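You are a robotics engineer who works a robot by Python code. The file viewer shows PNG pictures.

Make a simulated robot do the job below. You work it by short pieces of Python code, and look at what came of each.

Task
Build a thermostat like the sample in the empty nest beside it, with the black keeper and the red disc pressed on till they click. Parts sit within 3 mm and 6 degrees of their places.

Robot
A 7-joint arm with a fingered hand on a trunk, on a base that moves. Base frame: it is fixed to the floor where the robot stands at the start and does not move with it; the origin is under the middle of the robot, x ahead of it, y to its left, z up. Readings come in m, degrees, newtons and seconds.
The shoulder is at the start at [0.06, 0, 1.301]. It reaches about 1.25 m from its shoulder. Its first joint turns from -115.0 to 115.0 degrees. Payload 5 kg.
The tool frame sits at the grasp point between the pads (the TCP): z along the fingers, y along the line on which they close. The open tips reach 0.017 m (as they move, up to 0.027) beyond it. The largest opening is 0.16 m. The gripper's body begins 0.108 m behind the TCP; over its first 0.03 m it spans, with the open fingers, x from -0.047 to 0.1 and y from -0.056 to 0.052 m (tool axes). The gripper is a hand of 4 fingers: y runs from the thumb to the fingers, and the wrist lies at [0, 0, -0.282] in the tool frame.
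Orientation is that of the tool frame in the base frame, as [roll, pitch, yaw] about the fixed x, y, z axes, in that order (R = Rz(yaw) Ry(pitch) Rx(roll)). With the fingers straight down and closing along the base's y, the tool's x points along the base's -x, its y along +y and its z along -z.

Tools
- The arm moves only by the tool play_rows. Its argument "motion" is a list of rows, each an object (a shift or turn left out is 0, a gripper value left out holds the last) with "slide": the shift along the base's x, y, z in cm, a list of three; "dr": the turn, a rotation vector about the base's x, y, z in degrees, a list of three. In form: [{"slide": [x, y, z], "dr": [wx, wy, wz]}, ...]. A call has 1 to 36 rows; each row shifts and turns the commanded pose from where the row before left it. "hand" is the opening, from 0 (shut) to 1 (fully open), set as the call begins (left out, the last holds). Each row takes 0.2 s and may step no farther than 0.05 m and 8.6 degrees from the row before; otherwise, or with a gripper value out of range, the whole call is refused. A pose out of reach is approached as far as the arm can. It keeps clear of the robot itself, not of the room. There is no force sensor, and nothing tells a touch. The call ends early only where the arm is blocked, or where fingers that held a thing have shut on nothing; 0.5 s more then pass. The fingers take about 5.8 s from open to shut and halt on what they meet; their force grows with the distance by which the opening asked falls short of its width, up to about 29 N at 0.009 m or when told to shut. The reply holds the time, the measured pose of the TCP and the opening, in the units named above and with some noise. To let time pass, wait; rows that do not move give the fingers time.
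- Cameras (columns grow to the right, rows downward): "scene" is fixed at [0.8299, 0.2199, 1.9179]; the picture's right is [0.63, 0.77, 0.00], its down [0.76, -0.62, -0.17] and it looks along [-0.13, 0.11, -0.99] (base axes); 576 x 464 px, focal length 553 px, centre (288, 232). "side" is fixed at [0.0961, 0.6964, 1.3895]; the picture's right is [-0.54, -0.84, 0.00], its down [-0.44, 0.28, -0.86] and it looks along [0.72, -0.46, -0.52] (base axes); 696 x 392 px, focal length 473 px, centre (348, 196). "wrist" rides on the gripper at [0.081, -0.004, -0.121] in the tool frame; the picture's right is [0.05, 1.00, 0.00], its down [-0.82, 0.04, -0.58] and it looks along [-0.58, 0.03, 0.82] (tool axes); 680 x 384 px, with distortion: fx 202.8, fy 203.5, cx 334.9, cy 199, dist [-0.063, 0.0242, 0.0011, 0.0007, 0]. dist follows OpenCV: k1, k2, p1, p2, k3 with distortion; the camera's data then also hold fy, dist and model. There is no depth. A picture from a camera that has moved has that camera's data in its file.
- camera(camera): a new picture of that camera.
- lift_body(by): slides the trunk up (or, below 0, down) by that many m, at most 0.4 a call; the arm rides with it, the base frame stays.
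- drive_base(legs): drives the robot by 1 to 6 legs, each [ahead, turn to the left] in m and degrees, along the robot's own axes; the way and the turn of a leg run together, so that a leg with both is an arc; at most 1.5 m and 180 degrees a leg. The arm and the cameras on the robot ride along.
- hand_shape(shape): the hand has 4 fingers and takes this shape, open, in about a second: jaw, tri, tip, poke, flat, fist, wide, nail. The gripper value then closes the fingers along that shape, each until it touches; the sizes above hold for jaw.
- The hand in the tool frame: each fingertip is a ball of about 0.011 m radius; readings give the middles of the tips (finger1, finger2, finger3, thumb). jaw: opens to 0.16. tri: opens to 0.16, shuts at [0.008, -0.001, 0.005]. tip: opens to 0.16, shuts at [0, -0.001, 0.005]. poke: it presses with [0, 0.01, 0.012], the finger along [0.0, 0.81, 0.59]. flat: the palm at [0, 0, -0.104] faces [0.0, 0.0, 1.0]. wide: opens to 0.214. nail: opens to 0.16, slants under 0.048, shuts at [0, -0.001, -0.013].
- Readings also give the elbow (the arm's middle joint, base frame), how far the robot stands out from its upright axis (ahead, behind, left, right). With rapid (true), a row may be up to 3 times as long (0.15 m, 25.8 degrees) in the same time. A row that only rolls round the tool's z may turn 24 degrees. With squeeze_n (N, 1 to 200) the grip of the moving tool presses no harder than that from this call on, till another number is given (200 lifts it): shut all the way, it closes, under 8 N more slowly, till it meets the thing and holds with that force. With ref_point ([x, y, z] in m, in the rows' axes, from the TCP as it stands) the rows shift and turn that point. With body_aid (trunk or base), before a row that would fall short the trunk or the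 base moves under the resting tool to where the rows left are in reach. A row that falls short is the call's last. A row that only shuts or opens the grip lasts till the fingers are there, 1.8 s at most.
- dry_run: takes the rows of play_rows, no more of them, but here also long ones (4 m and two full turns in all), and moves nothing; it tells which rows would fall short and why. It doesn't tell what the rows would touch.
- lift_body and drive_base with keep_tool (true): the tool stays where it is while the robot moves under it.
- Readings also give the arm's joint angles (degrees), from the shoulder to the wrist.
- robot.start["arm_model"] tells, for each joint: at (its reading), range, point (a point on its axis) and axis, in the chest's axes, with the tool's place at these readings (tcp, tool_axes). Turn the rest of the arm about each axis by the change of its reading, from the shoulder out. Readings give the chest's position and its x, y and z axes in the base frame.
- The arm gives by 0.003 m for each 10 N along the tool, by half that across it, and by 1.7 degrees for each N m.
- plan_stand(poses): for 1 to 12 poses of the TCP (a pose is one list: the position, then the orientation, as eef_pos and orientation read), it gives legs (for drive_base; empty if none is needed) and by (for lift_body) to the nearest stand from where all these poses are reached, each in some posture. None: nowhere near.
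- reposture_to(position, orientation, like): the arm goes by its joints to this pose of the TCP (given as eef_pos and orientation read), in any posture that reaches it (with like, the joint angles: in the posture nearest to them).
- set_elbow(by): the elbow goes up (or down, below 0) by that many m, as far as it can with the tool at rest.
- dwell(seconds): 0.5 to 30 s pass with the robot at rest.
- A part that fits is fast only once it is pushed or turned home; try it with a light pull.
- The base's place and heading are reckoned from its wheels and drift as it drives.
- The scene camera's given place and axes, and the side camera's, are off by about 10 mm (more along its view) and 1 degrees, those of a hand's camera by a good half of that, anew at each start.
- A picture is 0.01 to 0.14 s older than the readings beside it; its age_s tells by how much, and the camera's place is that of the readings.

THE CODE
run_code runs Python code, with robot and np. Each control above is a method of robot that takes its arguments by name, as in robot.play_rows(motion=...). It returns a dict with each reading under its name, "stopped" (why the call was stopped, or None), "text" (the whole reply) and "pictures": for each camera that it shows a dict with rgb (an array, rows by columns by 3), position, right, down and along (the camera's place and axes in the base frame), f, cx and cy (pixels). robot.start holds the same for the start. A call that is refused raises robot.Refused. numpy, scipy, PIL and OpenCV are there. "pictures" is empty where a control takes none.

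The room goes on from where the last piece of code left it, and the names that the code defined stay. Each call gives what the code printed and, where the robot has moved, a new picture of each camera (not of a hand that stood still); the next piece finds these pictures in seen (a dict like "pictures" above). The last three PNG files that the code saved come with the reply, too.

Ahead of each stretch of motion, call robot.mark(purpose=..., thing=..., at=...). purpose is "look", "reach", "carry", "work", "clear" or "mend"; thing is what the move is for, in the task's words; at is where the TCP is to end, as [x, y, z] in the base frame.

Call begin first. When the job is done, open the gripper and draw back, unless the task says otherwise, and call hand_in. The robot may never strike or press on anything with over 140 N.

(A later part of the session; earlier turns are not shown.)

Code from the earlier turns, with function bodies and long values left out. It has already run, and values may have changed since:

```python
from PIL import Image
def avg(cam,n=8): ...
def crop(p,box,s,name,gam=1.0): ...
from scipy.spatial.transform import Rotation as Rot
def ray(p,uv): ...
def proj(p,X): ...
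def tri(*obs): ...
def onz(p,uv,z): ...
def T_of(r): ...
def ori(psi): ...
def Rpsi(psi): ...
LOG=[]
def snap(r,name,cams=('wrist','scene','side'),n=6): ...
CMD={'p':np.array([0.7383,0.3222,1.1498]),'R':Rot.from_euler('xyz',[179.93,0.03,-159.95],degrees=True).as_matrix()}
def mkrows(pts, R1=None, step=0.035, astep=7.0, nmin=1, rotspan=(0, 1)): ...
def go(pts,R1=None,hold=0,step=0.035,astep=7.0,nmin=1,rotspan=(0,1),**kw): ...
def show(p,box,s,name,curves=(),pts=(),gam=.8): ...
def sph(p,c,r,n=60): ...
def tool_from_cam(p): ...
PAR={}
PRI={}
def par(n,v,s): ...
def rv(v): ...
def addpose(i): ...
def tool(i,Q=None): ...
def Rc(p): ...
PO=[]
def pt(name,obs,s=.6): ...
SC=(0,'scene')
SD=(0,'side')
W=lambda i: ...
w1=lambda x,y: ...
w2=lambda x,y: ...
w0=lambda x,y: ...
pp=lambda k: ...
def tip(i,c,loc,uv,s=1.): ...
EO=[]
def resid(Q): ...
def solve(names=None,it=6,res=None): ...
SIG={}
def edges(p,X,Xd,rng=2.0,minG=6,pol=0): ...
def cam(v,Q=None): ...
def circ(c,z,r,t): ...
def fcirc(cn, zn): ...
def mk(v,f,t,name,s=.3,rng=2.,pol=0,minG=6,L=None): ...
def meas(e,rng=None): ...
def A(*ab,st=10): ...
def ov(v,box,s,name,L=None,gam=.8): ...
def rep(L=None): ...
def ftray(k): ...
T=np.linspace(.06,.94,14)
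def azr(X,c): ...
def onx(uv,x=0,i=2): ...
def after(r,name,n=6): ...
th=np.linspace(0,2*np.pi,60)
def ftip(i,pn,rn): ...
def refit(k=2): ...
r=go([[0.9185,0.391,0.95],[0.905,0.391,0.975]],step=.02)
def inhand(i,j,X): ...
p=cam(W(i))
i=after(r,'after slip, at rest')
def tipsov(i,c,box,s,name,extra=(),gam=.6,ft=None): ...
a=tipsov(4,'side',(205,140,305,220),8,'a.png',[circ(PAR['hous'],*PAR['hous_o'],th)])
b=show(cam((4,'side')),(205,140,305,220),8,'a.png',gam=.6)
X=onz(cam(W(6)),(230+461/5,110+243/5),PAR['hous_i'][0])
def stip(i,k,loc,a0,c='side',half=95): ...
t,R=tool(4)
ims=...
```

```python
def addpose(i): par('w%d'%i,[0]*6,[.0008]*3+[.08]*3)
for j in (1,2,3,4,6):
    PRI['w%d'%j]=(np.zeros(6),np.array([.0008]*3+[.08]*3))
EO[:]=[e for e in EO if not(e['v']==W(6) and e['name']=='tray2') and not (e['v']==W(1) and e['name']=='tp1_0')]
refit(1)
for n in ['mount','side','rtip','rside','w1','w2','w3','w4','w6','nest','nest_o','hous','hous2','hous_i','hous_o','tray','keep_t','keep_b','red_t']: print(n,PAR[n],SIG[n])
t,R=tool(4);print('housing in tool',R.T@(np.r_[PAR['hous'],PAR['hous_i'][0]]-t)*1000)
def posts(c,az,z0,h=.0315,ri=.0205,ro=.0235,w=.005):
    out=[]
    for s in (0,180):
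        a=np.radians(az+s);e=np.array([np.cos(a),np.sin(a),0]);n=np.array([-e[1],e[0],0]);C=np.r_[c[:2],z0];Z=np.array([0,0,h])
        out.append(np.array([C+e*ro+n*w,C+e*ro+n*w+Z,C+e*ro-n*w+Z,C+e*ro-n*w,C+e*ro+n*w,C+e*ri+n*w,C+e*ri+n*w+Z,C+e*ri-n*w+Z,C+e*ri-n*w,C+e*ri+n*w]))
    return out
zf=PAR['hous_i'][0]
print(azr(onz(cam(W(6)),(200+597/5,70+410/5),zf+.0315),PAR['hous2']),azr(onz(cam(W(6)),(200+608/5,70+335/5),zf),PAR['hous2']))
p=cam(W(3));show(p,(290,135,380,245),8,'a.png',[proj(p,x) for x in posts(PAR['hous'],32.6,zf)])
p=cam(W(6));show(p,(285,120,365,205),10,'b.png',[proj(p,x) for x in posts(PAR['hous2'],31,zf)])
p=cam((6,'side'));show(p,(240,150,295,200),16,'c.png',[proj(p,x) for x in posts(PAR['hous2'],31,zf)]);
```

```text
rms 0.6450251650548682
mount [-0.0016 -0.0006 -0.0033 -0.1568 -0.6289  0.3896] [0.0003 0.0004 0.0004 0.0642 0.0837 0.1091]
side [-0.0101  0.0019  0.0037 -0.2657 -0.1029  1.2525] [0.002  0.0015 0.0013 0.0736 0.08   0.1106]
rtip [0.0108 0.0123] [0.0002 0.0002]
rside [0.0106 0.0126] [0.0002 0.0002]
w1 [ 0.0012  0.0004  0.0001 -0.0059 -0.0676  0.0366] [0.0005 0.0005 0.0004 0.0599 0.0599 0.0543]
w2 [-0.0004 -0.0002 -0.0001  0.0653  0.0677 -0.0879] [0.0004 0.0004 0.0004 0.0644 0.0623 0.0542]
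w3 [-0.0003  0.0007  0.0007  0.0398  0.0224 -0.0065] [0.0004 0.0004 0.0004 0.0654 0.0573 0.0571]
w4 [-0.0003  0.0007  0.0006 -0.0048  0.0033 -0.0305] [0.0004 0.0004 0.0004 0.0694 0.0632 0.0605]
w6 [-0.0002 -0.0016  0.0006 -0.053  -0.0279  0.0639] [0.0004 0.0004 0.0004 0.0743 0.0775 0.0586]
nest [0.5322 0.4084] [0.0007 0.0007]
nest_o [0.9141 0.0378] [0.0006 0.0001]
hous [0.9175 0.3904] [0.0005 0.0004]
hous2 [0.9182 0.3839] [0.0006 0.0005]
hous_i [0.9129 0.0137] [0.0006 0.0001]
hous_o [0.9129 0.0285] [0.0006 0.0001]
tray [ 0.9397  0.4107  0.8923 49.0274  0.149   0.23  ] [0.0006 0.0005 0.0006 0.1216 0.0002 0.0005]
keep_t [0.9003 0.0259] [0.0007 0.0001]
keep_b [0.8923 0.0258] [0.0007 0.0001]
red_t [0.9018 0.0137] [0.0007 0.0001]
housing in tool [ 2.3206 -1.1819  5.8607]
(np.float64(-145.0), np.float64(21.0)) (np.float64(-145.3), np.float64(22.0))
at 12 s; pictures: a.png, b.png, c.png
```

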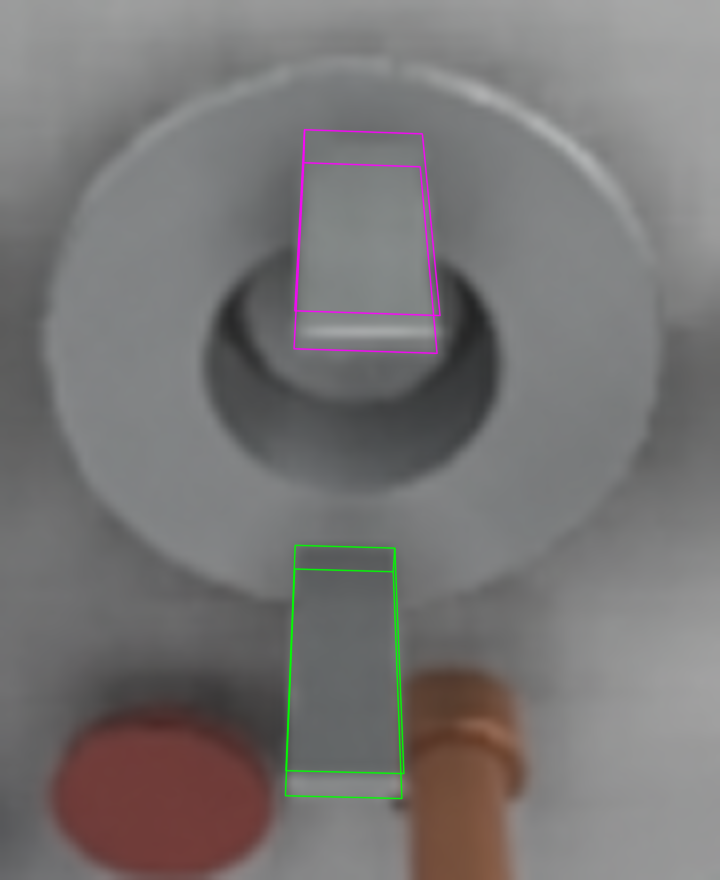

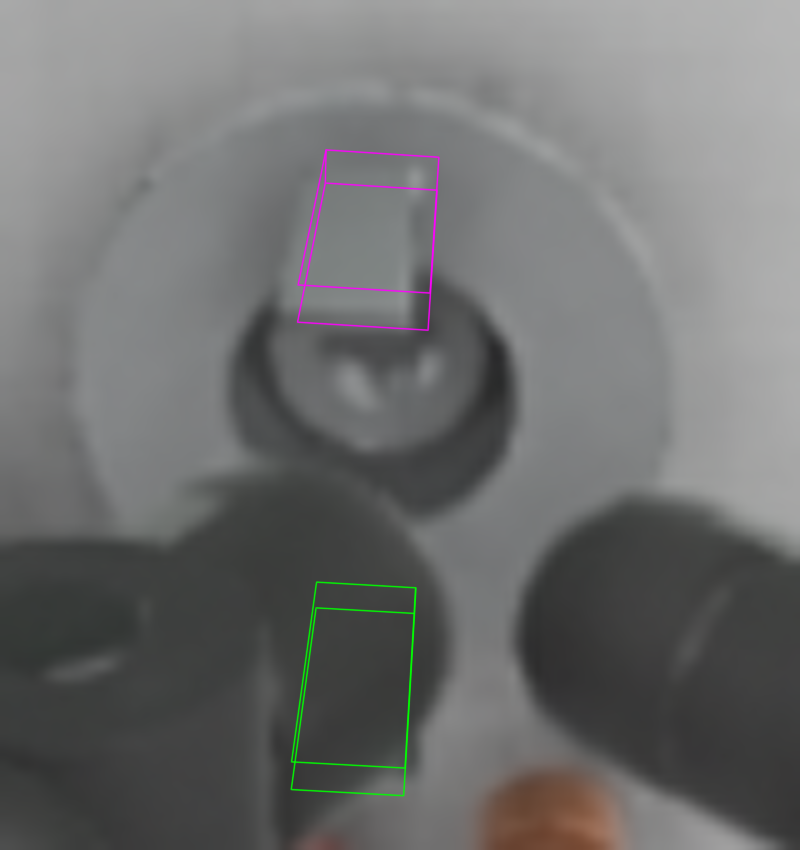

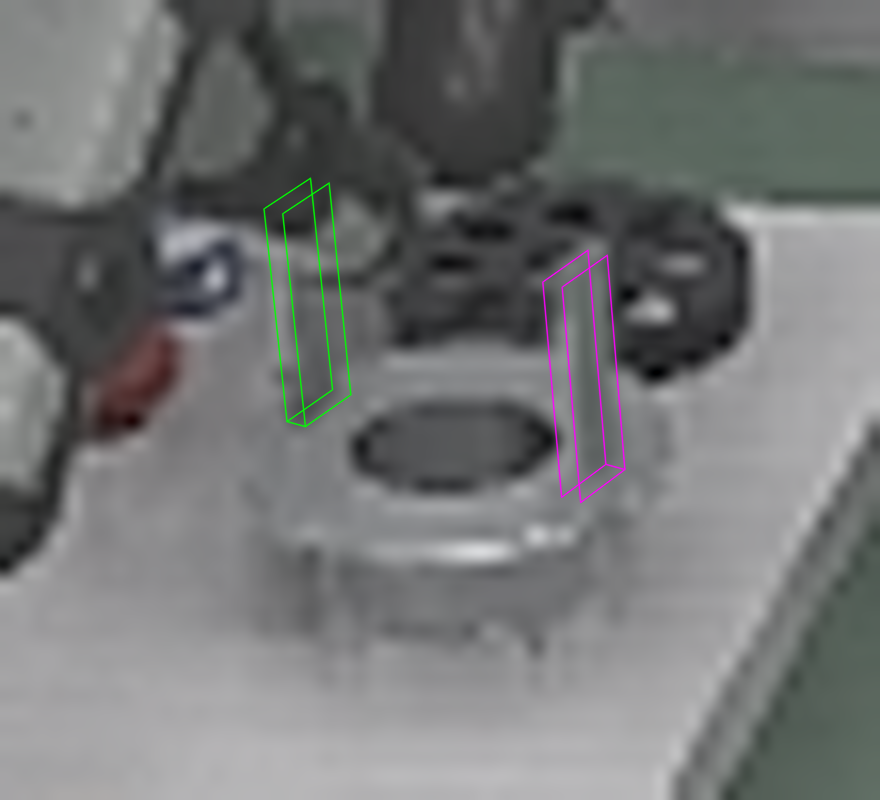

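```python
CMD['p']=np.array([0.909,0.3927,0.9667]);CMD['R']=Rot.from_euler('xyz',[179.95,-.05,-147.62],degrees=True).as_matrix()
robot.mark(purpose='mend',thing='thermostat housing',at=[0.9182,0.3839,0.941])
r=go([[0.9182,0.3839,0.965]],Rpsi(34.8),astep=12,hand=.055/.16,nmin=10)
i=after(r,'over posts')
def fitview(i,items,extra=(),rng=2.5,keep=False,quiet=False):
    # fit this wrist view's pose error (and extra params) to known features
    if 'w%d'%i not in PAR: addpose(i)
    L=[]
    for it in items:
        v=it[3] if len(it)>3 else W(i)
        mk(v,it[0],it[1],it[2],s=.4,rng=rng,L=L)
    def res(Q):
        cs={v:cam(v,Q) for v in set(e['v'] for e in L)}
        return np.concatenate([((proj(cs[e['v']],e['f'](Q,cs[e['v']],e['t']))-e['uv'])*e['n']).sum(1)/e['s'] for e in L if len(e['t'])])
    for k in range(3):
        solve(['w%d'%i]+list(extra),3,res)
        for e in L: meas(e,1.5 if k==0 else 1.)
    solve(['w%d'%i]+list(extra),3,res)
    if not quiet: rep(L)
    print('w',PAR['w%d'%i],'tool',tool(i)[0],'minus cmd',(tool(i)[0]-CMD['p'])*1000)
    for n in extra: print(n,PAR[n],SIG[n])
    if keep: EO.extend(L)
    return L
def world(i,box,s,name,c='wrist',extra=()):
    p=cam((i,c));X=[circ(PAR[a],*PAR[z],th) for a,z in [('red','red_t'),('keep','keep_t'),('brass','brass_t'),('nest','nest_o'),('nest','nest_i')]]+list(extra)
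    X=[x for x in X if ((x-p['position'])@p['along']/np.linalg.norm(x-p['position'],axis=1)).min()>.4]
    return show(p,box,s,name,[proj(p,x) for x in X])
world(i,(200,70,500,260),4,'a.png',extra=posts(PAR['hous2'],34.8,zf,ro=.0225)+[circ(PAR['hous2'],*PAR['hous_i'],th)]);
```

```text
rows 10 err mm [-0.3 -0.5  0. ] stopped None
7 over posts stopped None t 14.3 [0.9179, 0.3834, 0.965] [180.0, 0.0, 124.9] open 0.0545 [[0.0298, 0.124, -0.0146], [0.0003, 0.0378, 0.0063], [-0.0297, 0.1235, -0.015], [-0.0002, -0.0405, 0.0046]] [-8.8, 55.0, -5.6, 81.7, 6.8, 43.6, -14.2]
 tool by cam [0.9183 0.3836 0.9659] minus cmd mm [ 0.0928 -0.3031  0.8711] rot err [ 0.0511 -0.1492  0.0974]
at 14 s; pictures: scene, wrist, side, a.png
```

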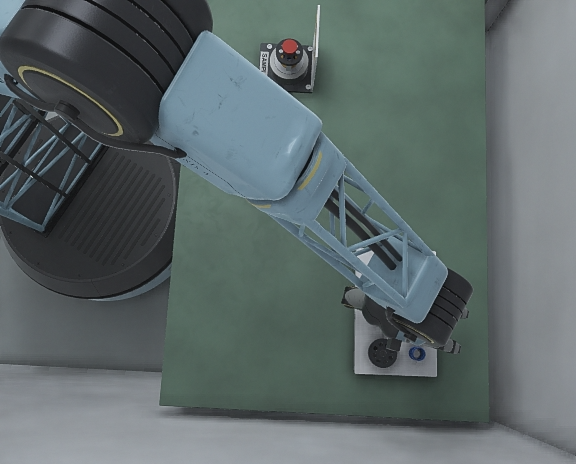

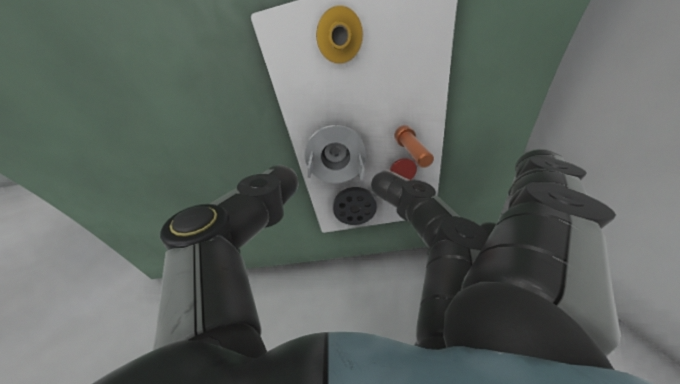

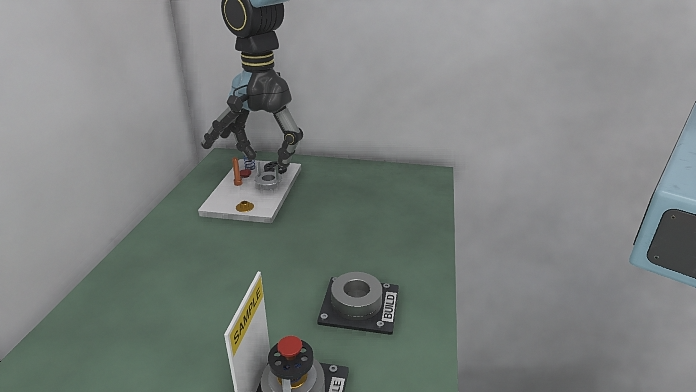

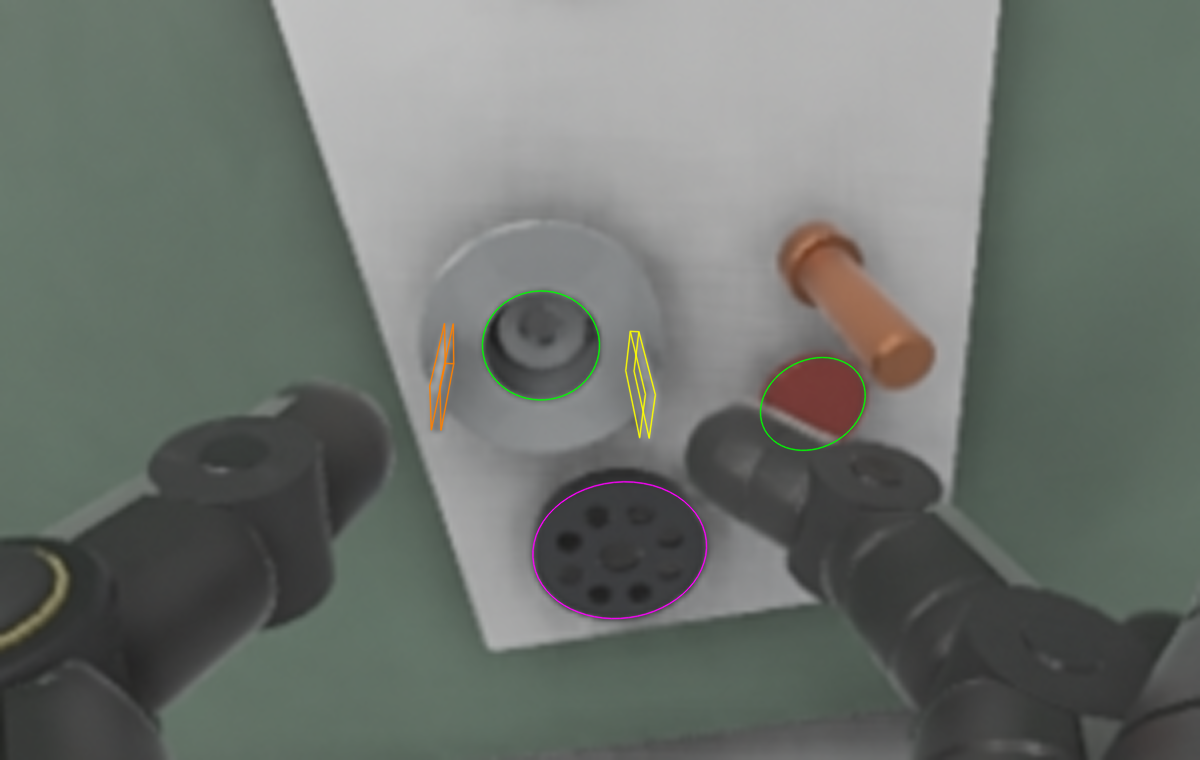

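```python
addpose(7);v=W(7)
mk(v,fcirc('hous2','hous_i'),A(-180,170,st=15),'h2_i',s=.4);mk(v,fcirc('hous2','hous_o'),A(-50,50),'h2_o',s=.4)
mk(v,fcirc('keep','keep_t'),A(-85,85),'keep_t');mk(v,fcirc('keep','keep_b'),A(95,265),'keep_b')
mk(v,fcirc('brass','brass_t'),A(-180,170,st=15),'brass_t',s=.5)
mk(v,ftray(1),T*.55,'tray1');mk(v,ftray(2),.45+T*.55,'tray2');mk(v,ftray(0),T*.2,'tray0')
par('pin',PAR['p_pin'][:2],1);par('pin_r',[.0055],1);par('pin_t',[.9525,.005],[1,.0005])
def fside(cn,rn,sg):
    def f(Q,p,t):
        c=Q[cn];d=c-p['position'][:2];D=np.linalg.norm(d);d=d/D;n=np.array([-d[1],d[0]]);r=Q[rn][-1]
        q=c-d*r*r/D+sg*n*r*np.sqrt(1-(r/D)**2);return np.stack([q[0]+0*t,q[1]+0*t,t/1000],1)
    return f
for vv,sgs in [(W(2),(1,-1)),(W(3),(1,-1)),(W(6),(1,-1)),(W(7),(1,-1)),(SD,(1,-1))]:
    for sg in sgs: mk(vv,fside('pin','pin_r',sg),np.linspace(918,945,8),'pin_s',s=.4)
    mk(vv,fcirc('pin','pin_t'),A(-75,75,st=25),'pin_t',s=.4)
mk(SC,fcirc('pin','pin_t'),A(-90,90,st=30),'pin_t',s=.4)
stip(7,1,[0,.038,.006],75,half=80);stip(7,0,[.03,.1238,-.0148],150,half=60)
stip(7,1,[0,.038,.006],195,'wrist',60);stip(7,3,[0,-.0405,.0042],-15,'wrist',45)
refit()
rep([e for e in EO if e['v'][0]==7])
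for n in ['mount','rtip','w3','w6','w7','nest','nest_o','hous2','hous_i','tray','pin','pin_r','pin_t']: print(n,PAR[n],SIG[n])
zf=PAR['hous_i'][0]
t,R=tool(7);print('housing in tool',R.T@(np.r_[PAR['hous2'],zf+.022]-t)*1000,(t-CMD['p'])*1000)
p=cam(v);a=show(p,(295,115,380,195),8,'a.png',[proj(p,x) for x in posts(PAR['hous2'],34.8,zf,ro=.0225)]);b=show(p,(295,115,380,195),8,'a.png',gam=1.3);Image.fromarray(np.hstack([a,b])).save('a.png')
tipsov(7,'side',(195,100,315,215),8,'b.png');
```

```text
rms 0.6753076552626008
(7, 'wrist') h2_i 24 / 24 med 0.00 rms 0.11
(7, 'wrist') h2_o 10 / 11 med 0.05 rms 0.13
(7, 'wrist') keep_t 18 / 18 med 0.05 rms 0.09
(7, 'wrist') keep_b 18 / 18 med 0.03 rms 0.35
(7, 'wrist') brass_t 24 / 24 med 0.19 rms 0.25
(7, 'wrist') tray1 11 / 14 med 0.02 rms 0.10
(7, 'wrist') tray2 14 / 14 med 0.04 rms 0.15
(7, 'wrist') tray0 13 / 14 med 0.03 rms 0.10
(7, 'wrist') pin_s 8 / 8 med 0.16 rms 0.33
(7, 'wrist') pin_s 7 / 8 med 0.06 rms 0.55
(7, 'wrist') pin_t 7 / 7 med -0.09 rms 0.30
(7, 'side') tp7_1 9 / 11 med 0.07 rms 0.57
(7, 'side') tp7_0 11 / 11 med -0.03 rms 0.49
(7, 'wrist') tp7_1 11 / 11 med 0.06 rms 0.54
(7, 'wrist') tp7_3 11 / 11 med 0.03 rms 0.26
mount [-0.0015 -0.0005 -0.0035 -0.1523 -0.6326  0.3862] [0.0003 0.0003 0.0004 0.0549 0.0648 0.0996]
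rtip [0.0106 0.0122] [0.0002 0.0002]
w3 [-0.0003  0.0006  0.0008  0.0573  0.0271 -0.003 ] [0.0004 0.0004 0.0004 0.0628 0.0543 0.0553]
w6 [-0.0002 -0.0015  0.0006 -0.0574 -0.0278  0.0567] [0.0004 0.0004 0.0003 0.0702 0.0736 0.0556]
w7 [-0.0002 -0.0002 -0.0005  0.02    0.0182 -0.0039] [0.0004 0.0004 0.0003 0.066  0.0705 0.0543]
nest [0.5323 0.4086] [0.0007 0.0007]
nest_o [0.9142 0.0378] [0.0006 0.0001]
hous2 [0.9182 0.3841] [0.0004 0.0004]
hous_i [0.9132 0.0137] [0.0005 0.0001]
tray [ 0.9395  0.4106  0.8929 49.0523  0.149   0.2297] [0.0005 0.0004 0.0005 0.1113 0.0002 0.0005]
pin [0.962  0.4364] [0.0004 0.0004]
pin_r [0.0057] [0.0001]
pin_t [0.953  0.0055] [0.0005 0.0002]
housing in tool [ 0.538   0.3408 30.2315] [-0.0669 -0.5032  0.4036]
at 14 s; pictures: a.png, b.png
```

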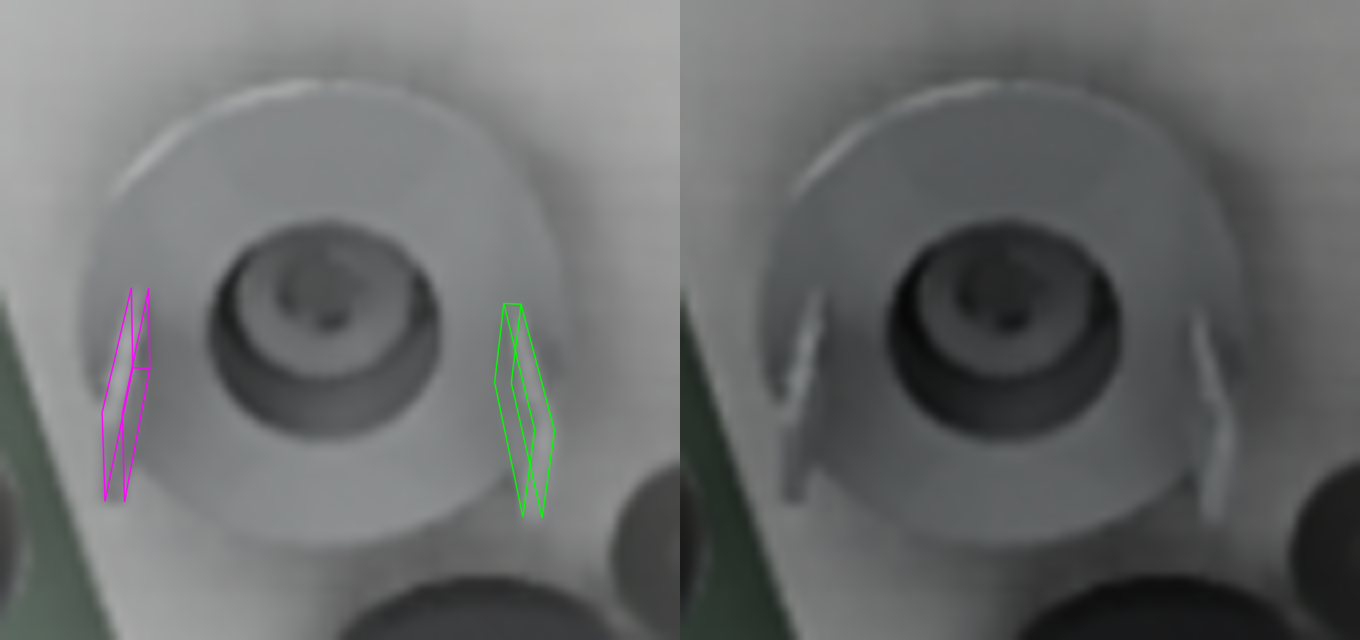

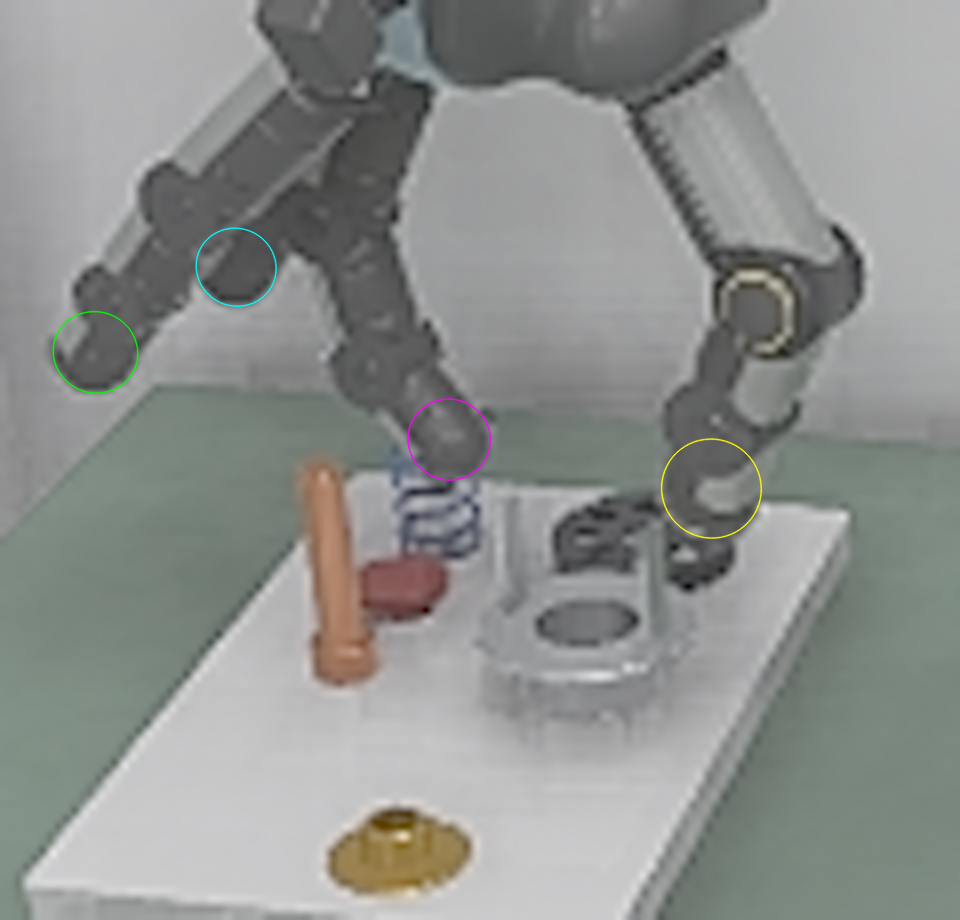

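```python
r=go([[0.9182,0.3843,0.940]],step=.012)
i=after(r,'at posts')
TR=lambda: [(fcirc('keep','keep_t'),A(-85,85),'keep_t'),(fcirc('brass','brass_t'),A(-180,170,st=15),'brass'),(ftray(1),T*.5,'tray1'),(ftray(2),.45+T*.55,'tray2')]
L=fitview(i,TR()+[(fcirc('hous2','hous_i'),A(-180,170,st=15),'h2')])
t,R=tool(i);e=R.T@(np.r_[PAR['hous2'],zf+.022]-t)*1000;print('housing in tool',e)
if abs(e[0])<1.2 and abs(e[1])<2:
    r=robot.play_rows(motion=[{'slide':[0,0,0]}],hand=0,squeeze_n=8)
    i=after(r,'posts gripped')
world(i,(230,100,460,260),5,'a.png',extra=posts(PAR['hous2'],34.8,zf,ro=.0225)+[circ(PAR['hous2'],*PAR['hous_i'],th)]);
```

```text
rows 3 err mm [-0.4 -1.5  2.4] stopped None
8 at posts stopped None t 15.5 [0.9178, 0.3828, 0.9424] [-180.0, -0.1, 124.9] open 0.0545 [[0.0298, 0.124, -0.0146], [0.0003, 0.0378, 0.0063], [-0.0297, 0.1235, -0.015], [-0.0002, -0.0405, 0.0046]] [-8.6, 57.1, -5.4, 81.2, 6.9, 42.1, -14.2]
 tool by cam [0.9169 0.3841 0.9403] minus cmd mm [-1.2829 -0.1919  0.3055] rot err [ 0.0616 -0.087  -0.0318]
(8, 'wrist') keep_t 18 / 18 med 0.02 rms 0.12
(8, 'wrist') brass 20 / 24 med 0.24 rms 0.25
(8, 'wrist') tray1 11 / 14 med 0.10 rms 0.17
(8, 'wrist') tray2 14 / 14 med -0.00 rms 0.12
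(8, 'wrist') h2 24 / 24 med -0.00 rms 0.14
w [ 0.0011 -0.0007  0.0004  0.0249 -0.0412  0.0033] tool [0.918  0.3834 0.9408] minus cmd [-0.1678 -0.8521  0.7506]
housing in tool [0.4308 0.4564 5.579 ]
9 posts gripped stopped None t 17.0 [0.9179, 0.3829, 0.9421] [-180.0, -0.1, 124.9] open 0.0416 [[0.0306, 0.1106, -0.0035], [-0.0003, 0.0311, 0.0066], [-0.0297, 0.1108, -0.0042], [0.0003, -0.033, 0.0047]] [-8.6, 57.1, -5.4, 81.2, 6.9, 42.0, -14.2]
 tool by cam [0.917  0.3841 0.94  ] minus cmd mm [-1.2361 -0.1706  0.0133] rot err [ 0.0684 -0.1049 -0.0237]
at 17 s; pictures: scene, wrist, side, a.png
```

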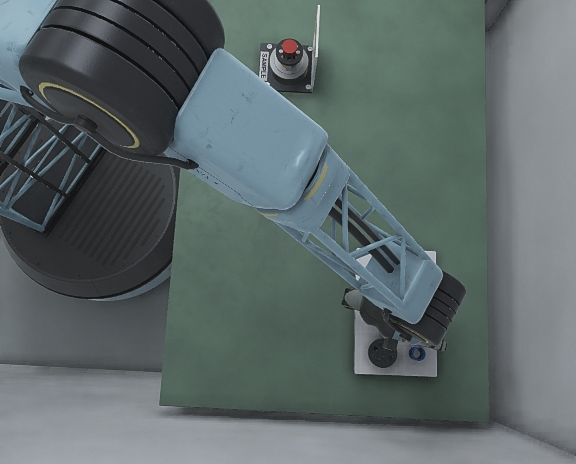

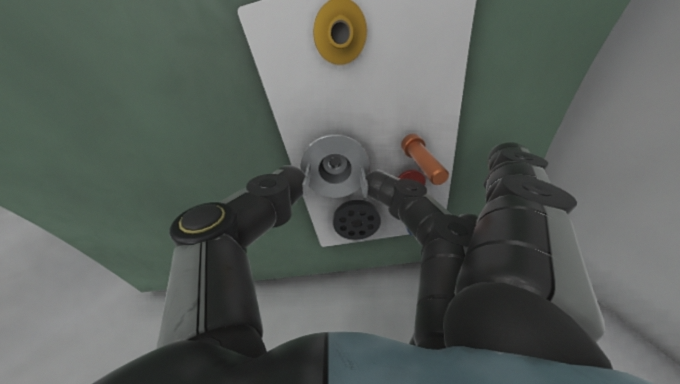

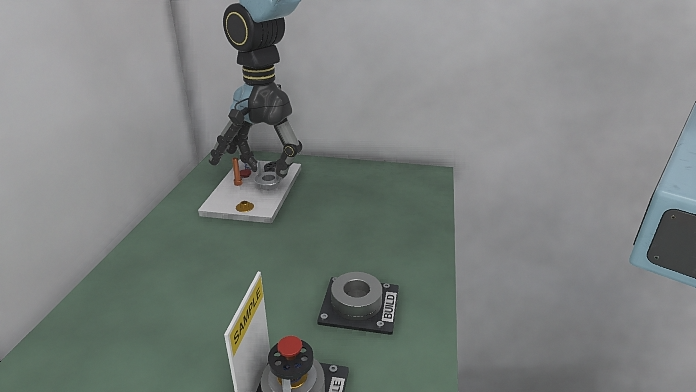

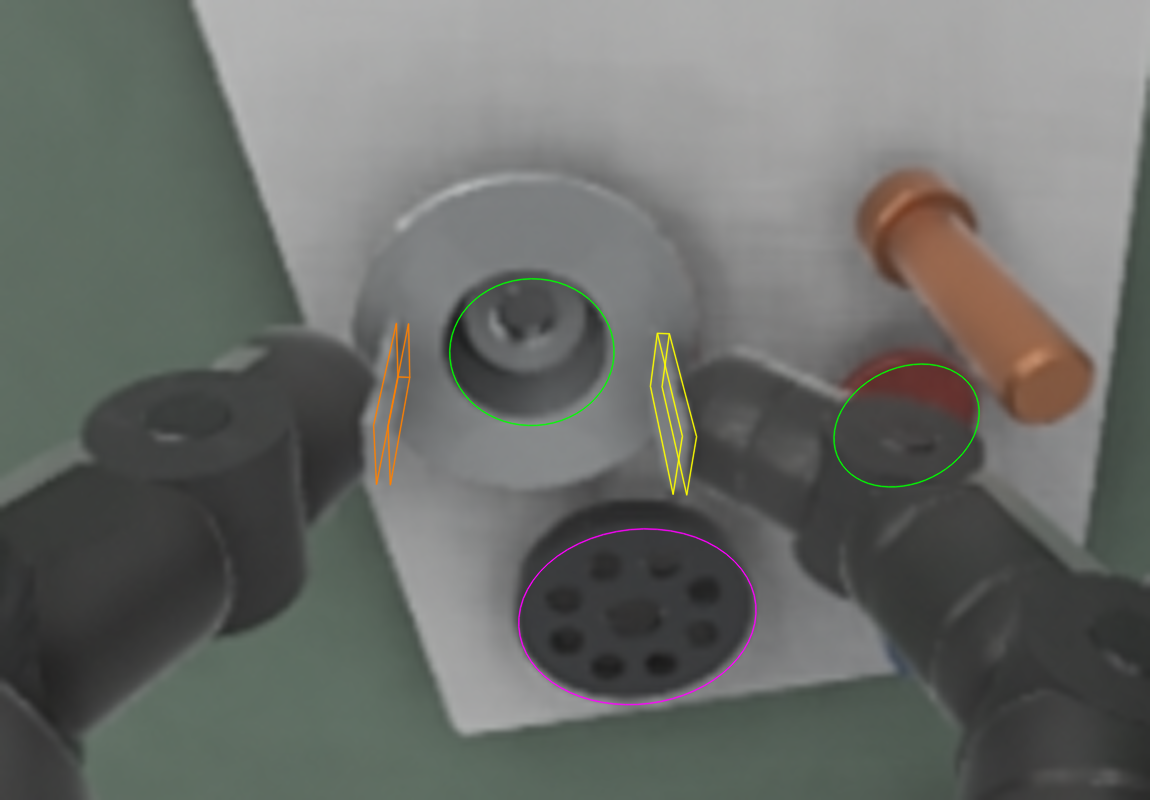

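```python
robot.mark(purpose='carry',thing='thermostat housing',at=[0.5323,0.4086,0.945])
r=go([[0.9182,0.3843,0.962],[0.905,0.3835,0.985]],step=.009)
i=after(r,'housing lifted')
p=cam(W(i))
show(p,(230,100,460,260),5,'a.png',[proj(p,inhand(i,8,x)) for x in posts(PAR['hous2'],34.8,zf,ro=.0225)+[circ(PAR['hous2'],*PAR['hous_i'],th)]]);
show(cam((i,'side')),(200,90,330,220),8,'b.png');
```

```text
rows 7 err mm [ 1.3 -0.6  1. ] stopped None
10 housing lifted stopped None t 18.9 [0.9063, 0.3829, 0.986] [-180.0, -0.1, 124.9] open 0.0414 [[0.0303, 0.0979, 0.003], [-0.0003, 0.0311, 0.0066], [-0.0292, 0.098, 0.0036], [0.0003, -0.033, 0.0047]] [-9.3, 52.4, -5.5, 84.2, 6.5, 43.6, -13.6]
 tool by cam [0.9053 0.3853 0.9863] minus cmd mm [0.2749 1.8147 1.3366] rot err [ 0.0395 -0.2098  0.1462]
at 19 s; pictures: scene, wrist, side, a.png, b.png
```

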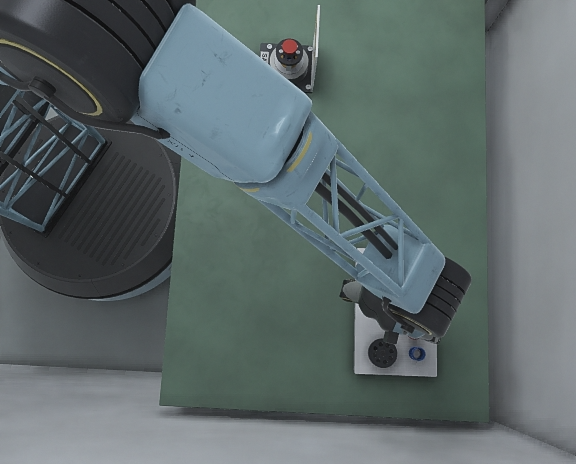

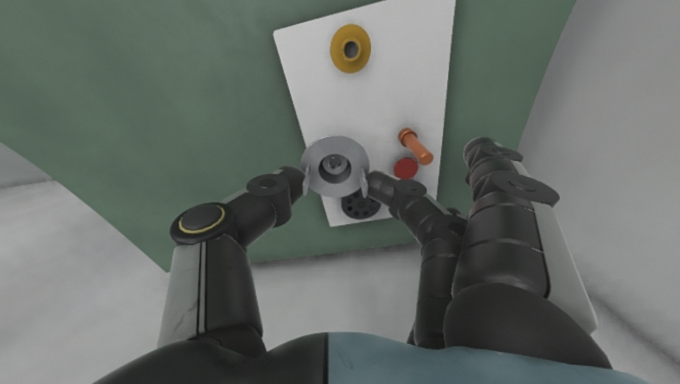

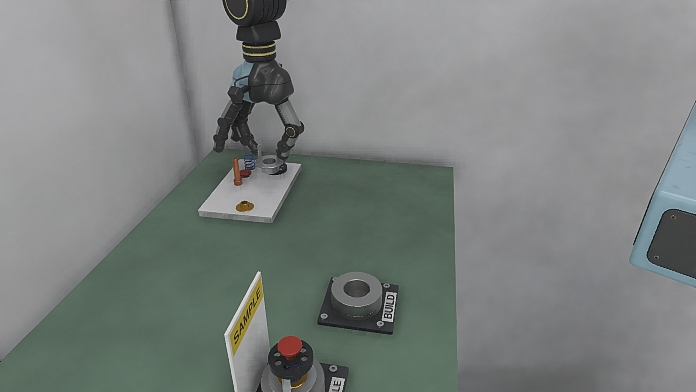

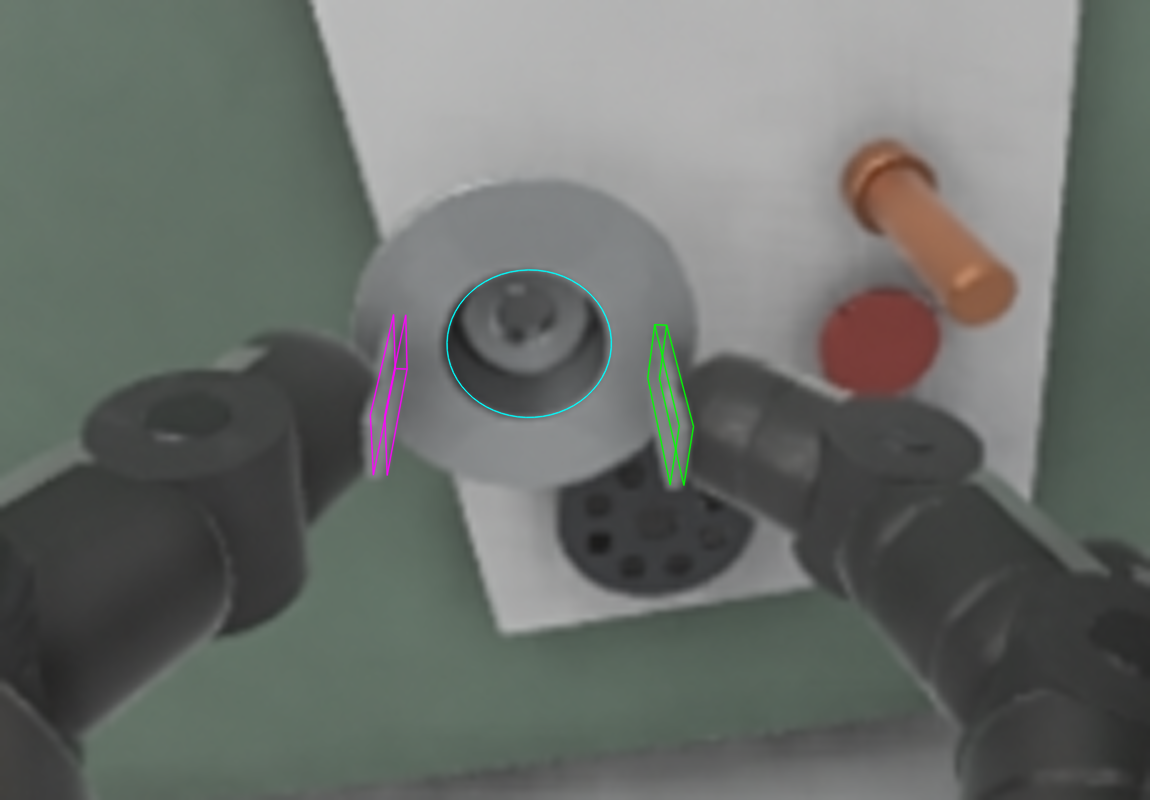

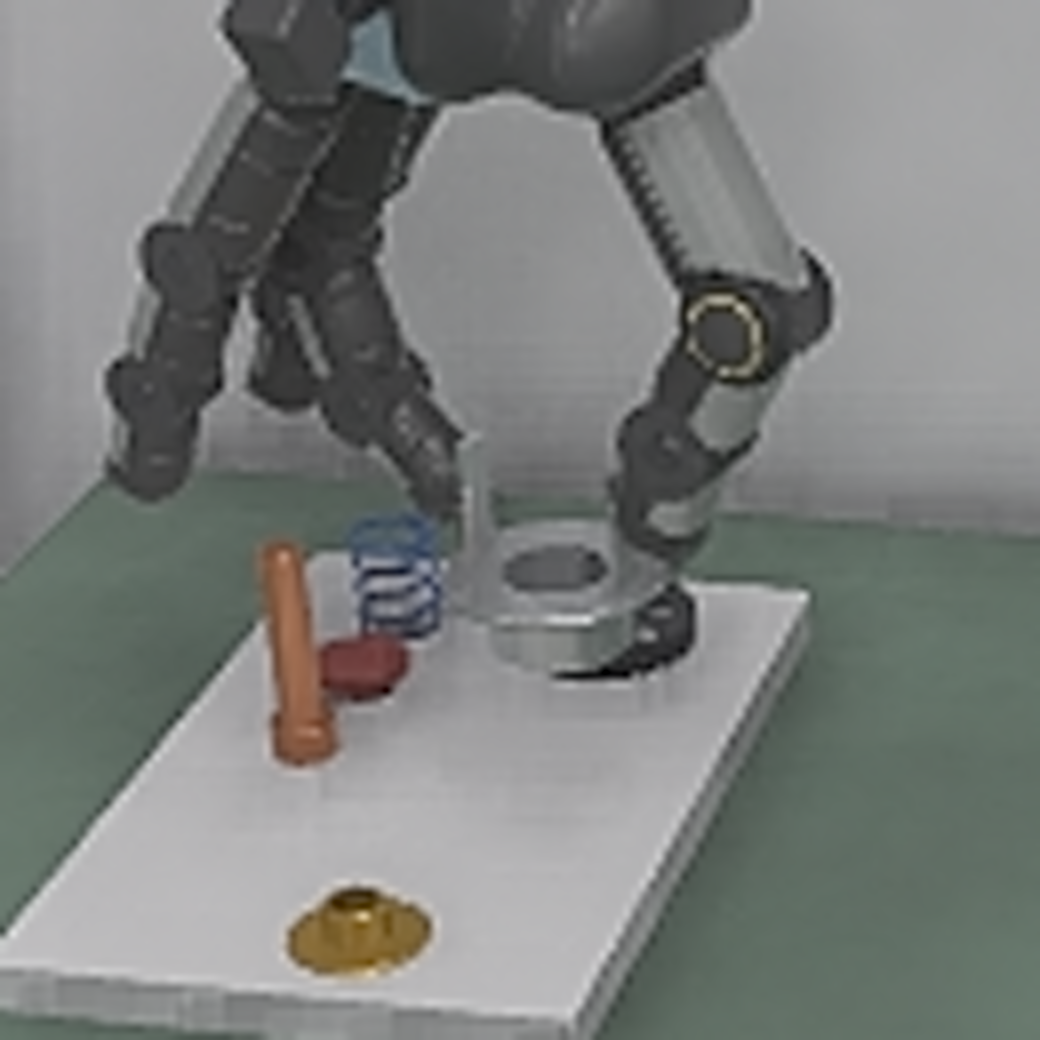

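```python
rows=mkrows([[0.60,0.404,0.995],[0.5323,0.4086,0.976]],Rpsi(-41.6),step=.04,astep=8)
print(robot.dry_run(motion=rows)['text'])
r=go([[0.60,0.404,0.995],[0.5323,0.4086,0.976]],Rpsi(-41.6),step=.04,astep=8)
i=after(r,'housing over nest')
world(i,(230,70,460,260),5,'a.png',extra=[inhand(i,8,x) for x in posts(PAR['hous2'],34.8,zf,ro=.0225)+[circ(PAR['hous2'],*PAR['hous_i'],th)]]);
world(i,(290,200,430,340),7,'b.png','side',extra=[inhand(i,8,circ(PAR['hous2'],*PAR['hous_o'],th))]);
```

```text
every row is in reach
fingertips at the last pose, as now bent (base frame): [[0.625, 0.366, 0.974], [0.555, 0.388, 0.971], [0.585, 0.321, 0.973], [0.507, 0.43, 0.973]]
rows 13 err mm [-0.4 -1.9  0.7] stopped None
11 housing over nest stopped None t 21.9 [0.5319, 0.4067, 0.9767] [179.9, -0.2, 48.6] open 0.0414 [[0.0303, 0.0979, 0.003], [-0.0003, 0.0311, 0.0066], [-0.0292, 0.098, 0.0036], [0.0003, -0.033, 0.0047]] [-45.0, 35.3, -19.3, 130.5, 35.9, 18.8, 56.2]
 tool by cam [0.533  0.4075 0.9777] minus cmd mm [ 0.6743 -1.1353  1.7072] rot err [ 0.0896 -0.2203  0.24  ]
at 22 s; pictures: scene, wrist, side, a.png, b.png
```

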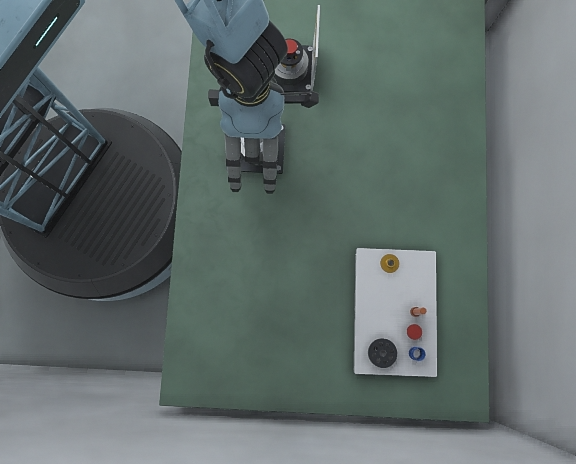

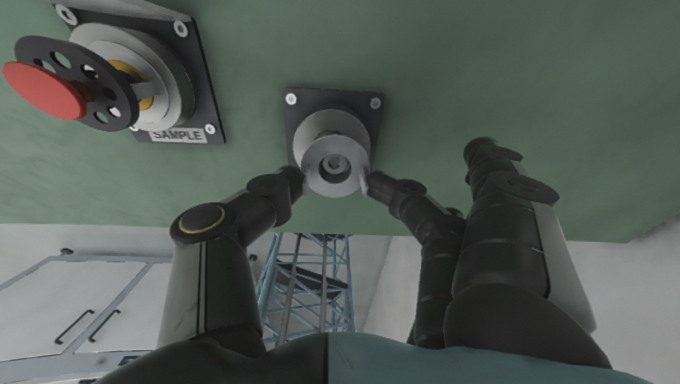

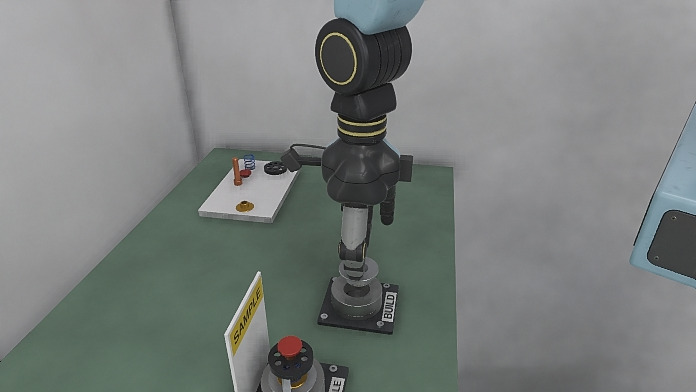

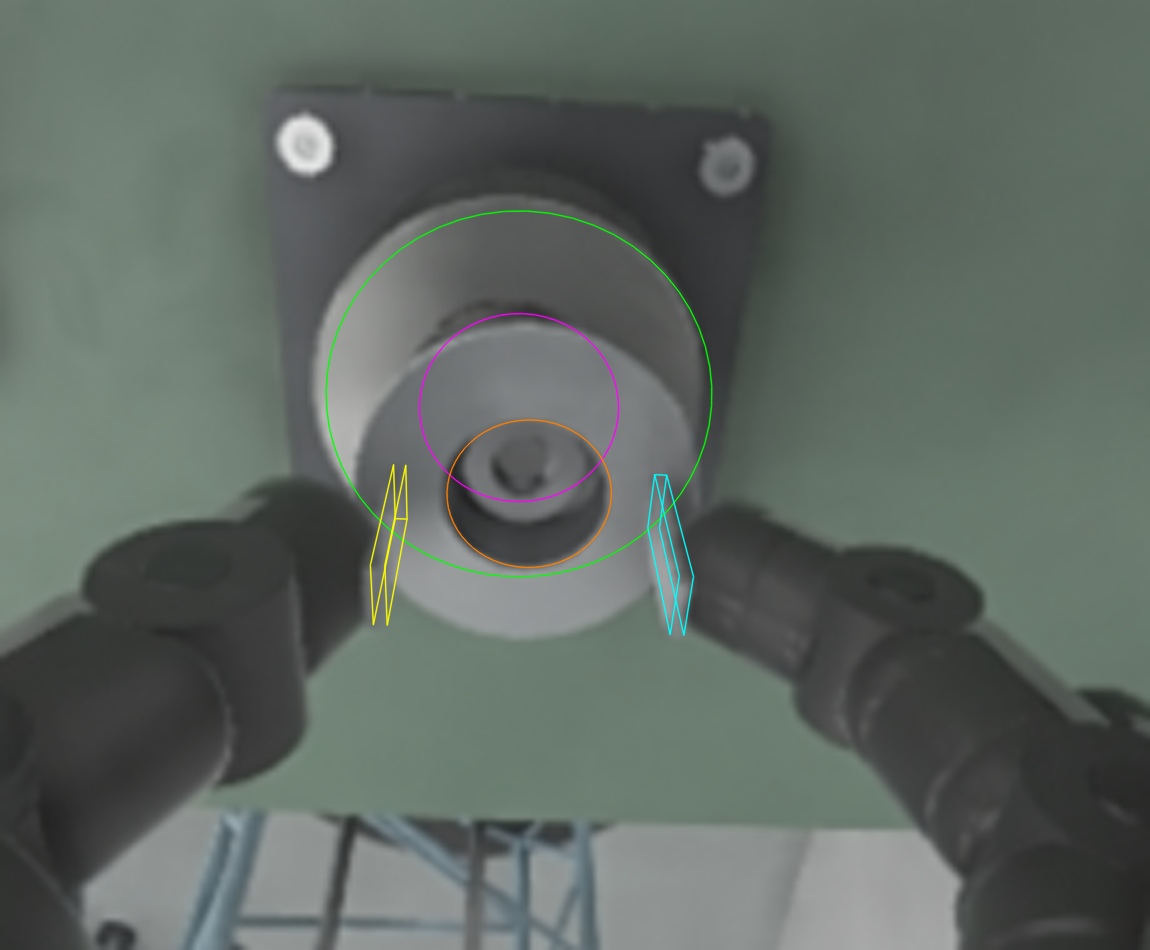

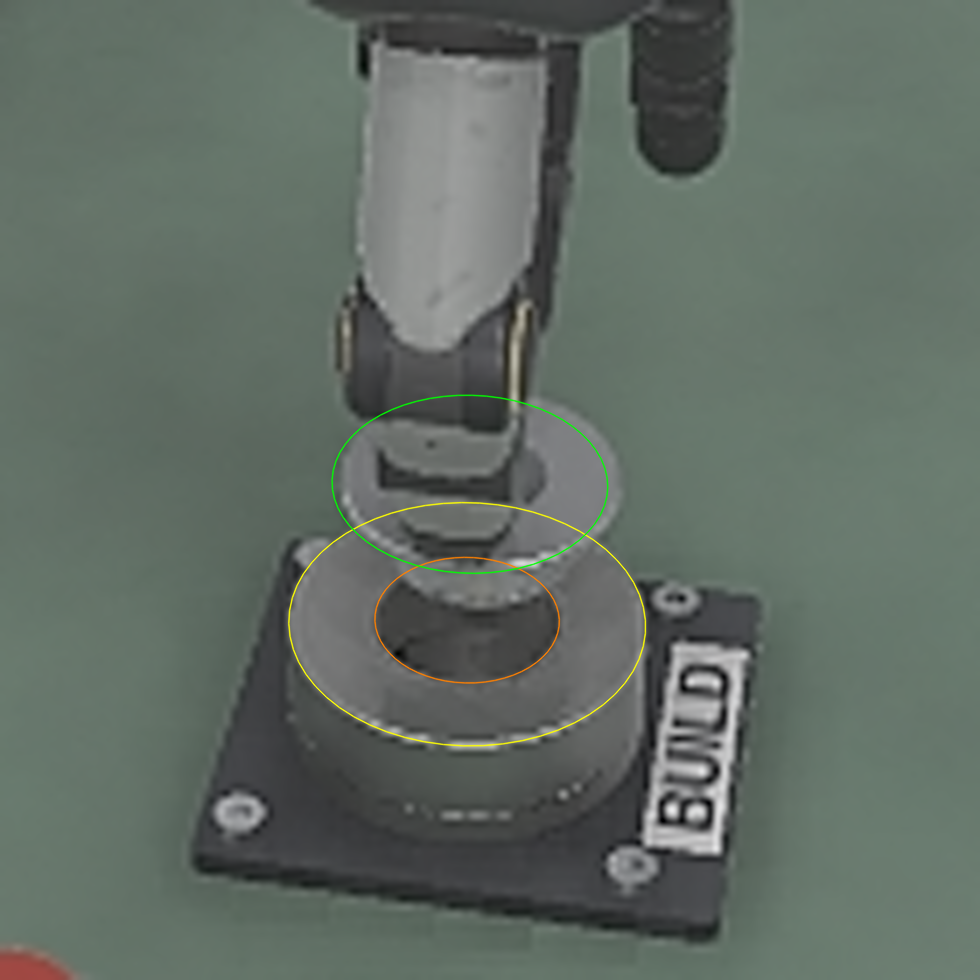

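```python
addpose(11);v=W(11)
def pto(name,v,uv,s=.3): PO.append((v,(lambda Q,n=name:Q[n]),np.array(uv),s,name))
pto('s_TR',v,(230+305.5/5,70+145/5));pto('s_BR',v,(230+727/5,70+166/5))
solve(it=3)
mk(v,fcirc('nest','nest_o'),A(65,290),'nest_o',rng=2.5)
def fheld(i,pn,zn,dz=0):
    # circle on a held part: pn = x,y,z in the tool frame and tilts about tool x,y
    def f(Q,p,t):
        tt,R=tool(i,Q);h=Q[pn];Rr=R@rv([h[3],h[4],0]);c=tt+R@h[:3]+Rr[:,2]*dz
        d=Rr.T@(c-p['position']);a=np.arctan2(d[1],d[0])-np.radians(t);r=Q[zn][-1] if isinstance(zn,str) else zn
        return c+np.stack([r*np.cos(a),r*np.sin(a),0*a],1)@Rr.T
    return f
t,R=tool(8);par('hh',np.r_[R.T@(np.r_[PAR['hous2'],zf]-t),0,0],[.002,.002,.0007,1,1])
mk(v,fheld(11,'hh','hous_i'),A(-150,150,st=15),'hh_i',s=.4);mk(v,fheld(11,'hh','hous_o'),A(-45,45),'hh_o',s=.4)
mk((11,'side'),fheld(11,'hh','hous_o'),A(-100,-25,60,100,st=8),'hh_o',s=.4,rng=2.5)
stip(11,2,[-.03,.098,.0033],92)
refit()
rep([e for e in EO if e['v'][0]==11])
for n in ['mount','side','w0','w1','w11','nest','nest_o','nest_i','hh','tray']: print(n,PAR[n],SIG[n])
t,R=tool(11);print('held',t+R@PAR['hh'][:3],'tool-cmd',(t-CMD['p'])*1000)
ov(v,(230,70,460,260),5,'a.png');ov((11,'side'),(290,200,430,340),7,'b.png')
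p=cam(v);show(p,(0,0,240,160),6,'c.png',[proj(p,circ(PAR['samp'],*PAR[z],th)) for z in ['nest_o','s_keep','s_red']],gam=.7);
```

```text
rms 0.6784870818411805
(11, 'wrist') nest_o 22 / 23 med 0.06 rms 0.28
(11, 'wrist') hh_i 21 / 21 med 0.01 rms 0.13
(11, 'wrist') hh_o 10 / 10 med 0.00 rms 0.16
(11, 'side') hh_o 16 / 16 med 0.02 rms 0.22
(11, 'side') tp11_2 11 / 11 med 0.23 rms 0.28
mount [-0.0016 -0.0002 -0.0033 -0.1548 -0.6305  0.5207] [0.0003 0.0003 0.0003 0.053  0.0629 0.0889]
side [-0.0092  0.0046  0.0025 -0.2808 -0.177   1.0757] [0.0015 0.0012 0.0011 0.0628 0.0666 0.0856]
w0 [ 0.0008  0.002  -0.0004 -0.0144 -0.0029  0.1014] [0.0008 0.0008 0.0003 0.0287 0.0297 0.0953]
w1 [ 0.0012  0.0011  0.0001  0.0002 -0.0768  0.0108] [0.0005 0.0004 0.0003 0.0585 0.0568 0.051 ]
w11 [ 0.0002 -0.0017  0.0005 -0.0298 -0.0075 -0.    ] [0.0005 0.0005 0.0004 0.0781 0.0785 0.0754]
nest [0.5325 0.41  ] [0.0005 0.0005]
nest_o [0.914  0.0378] [0.0005 0.0001]
nest_i [0.914  0.0195] [0.0005 0.0001]
hh [ 0.0006 -0.0002  0.0272  0.0602 -0.5106] [0.0002 0.0002 0.0004 0.6237 0.5485]
tray [ 0.9394  0.4108  0.8929 48.9045  0.149   0.2295] [0.0005 0.0004 0.0005 0.0996 0.0002 0.0004]
held [0.5335 0.4065 0.951 ] tool-cmd [ 0.8568 -2.7862  2.2095]
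at 22 s; pictures: a.png, b.png, c.png
```

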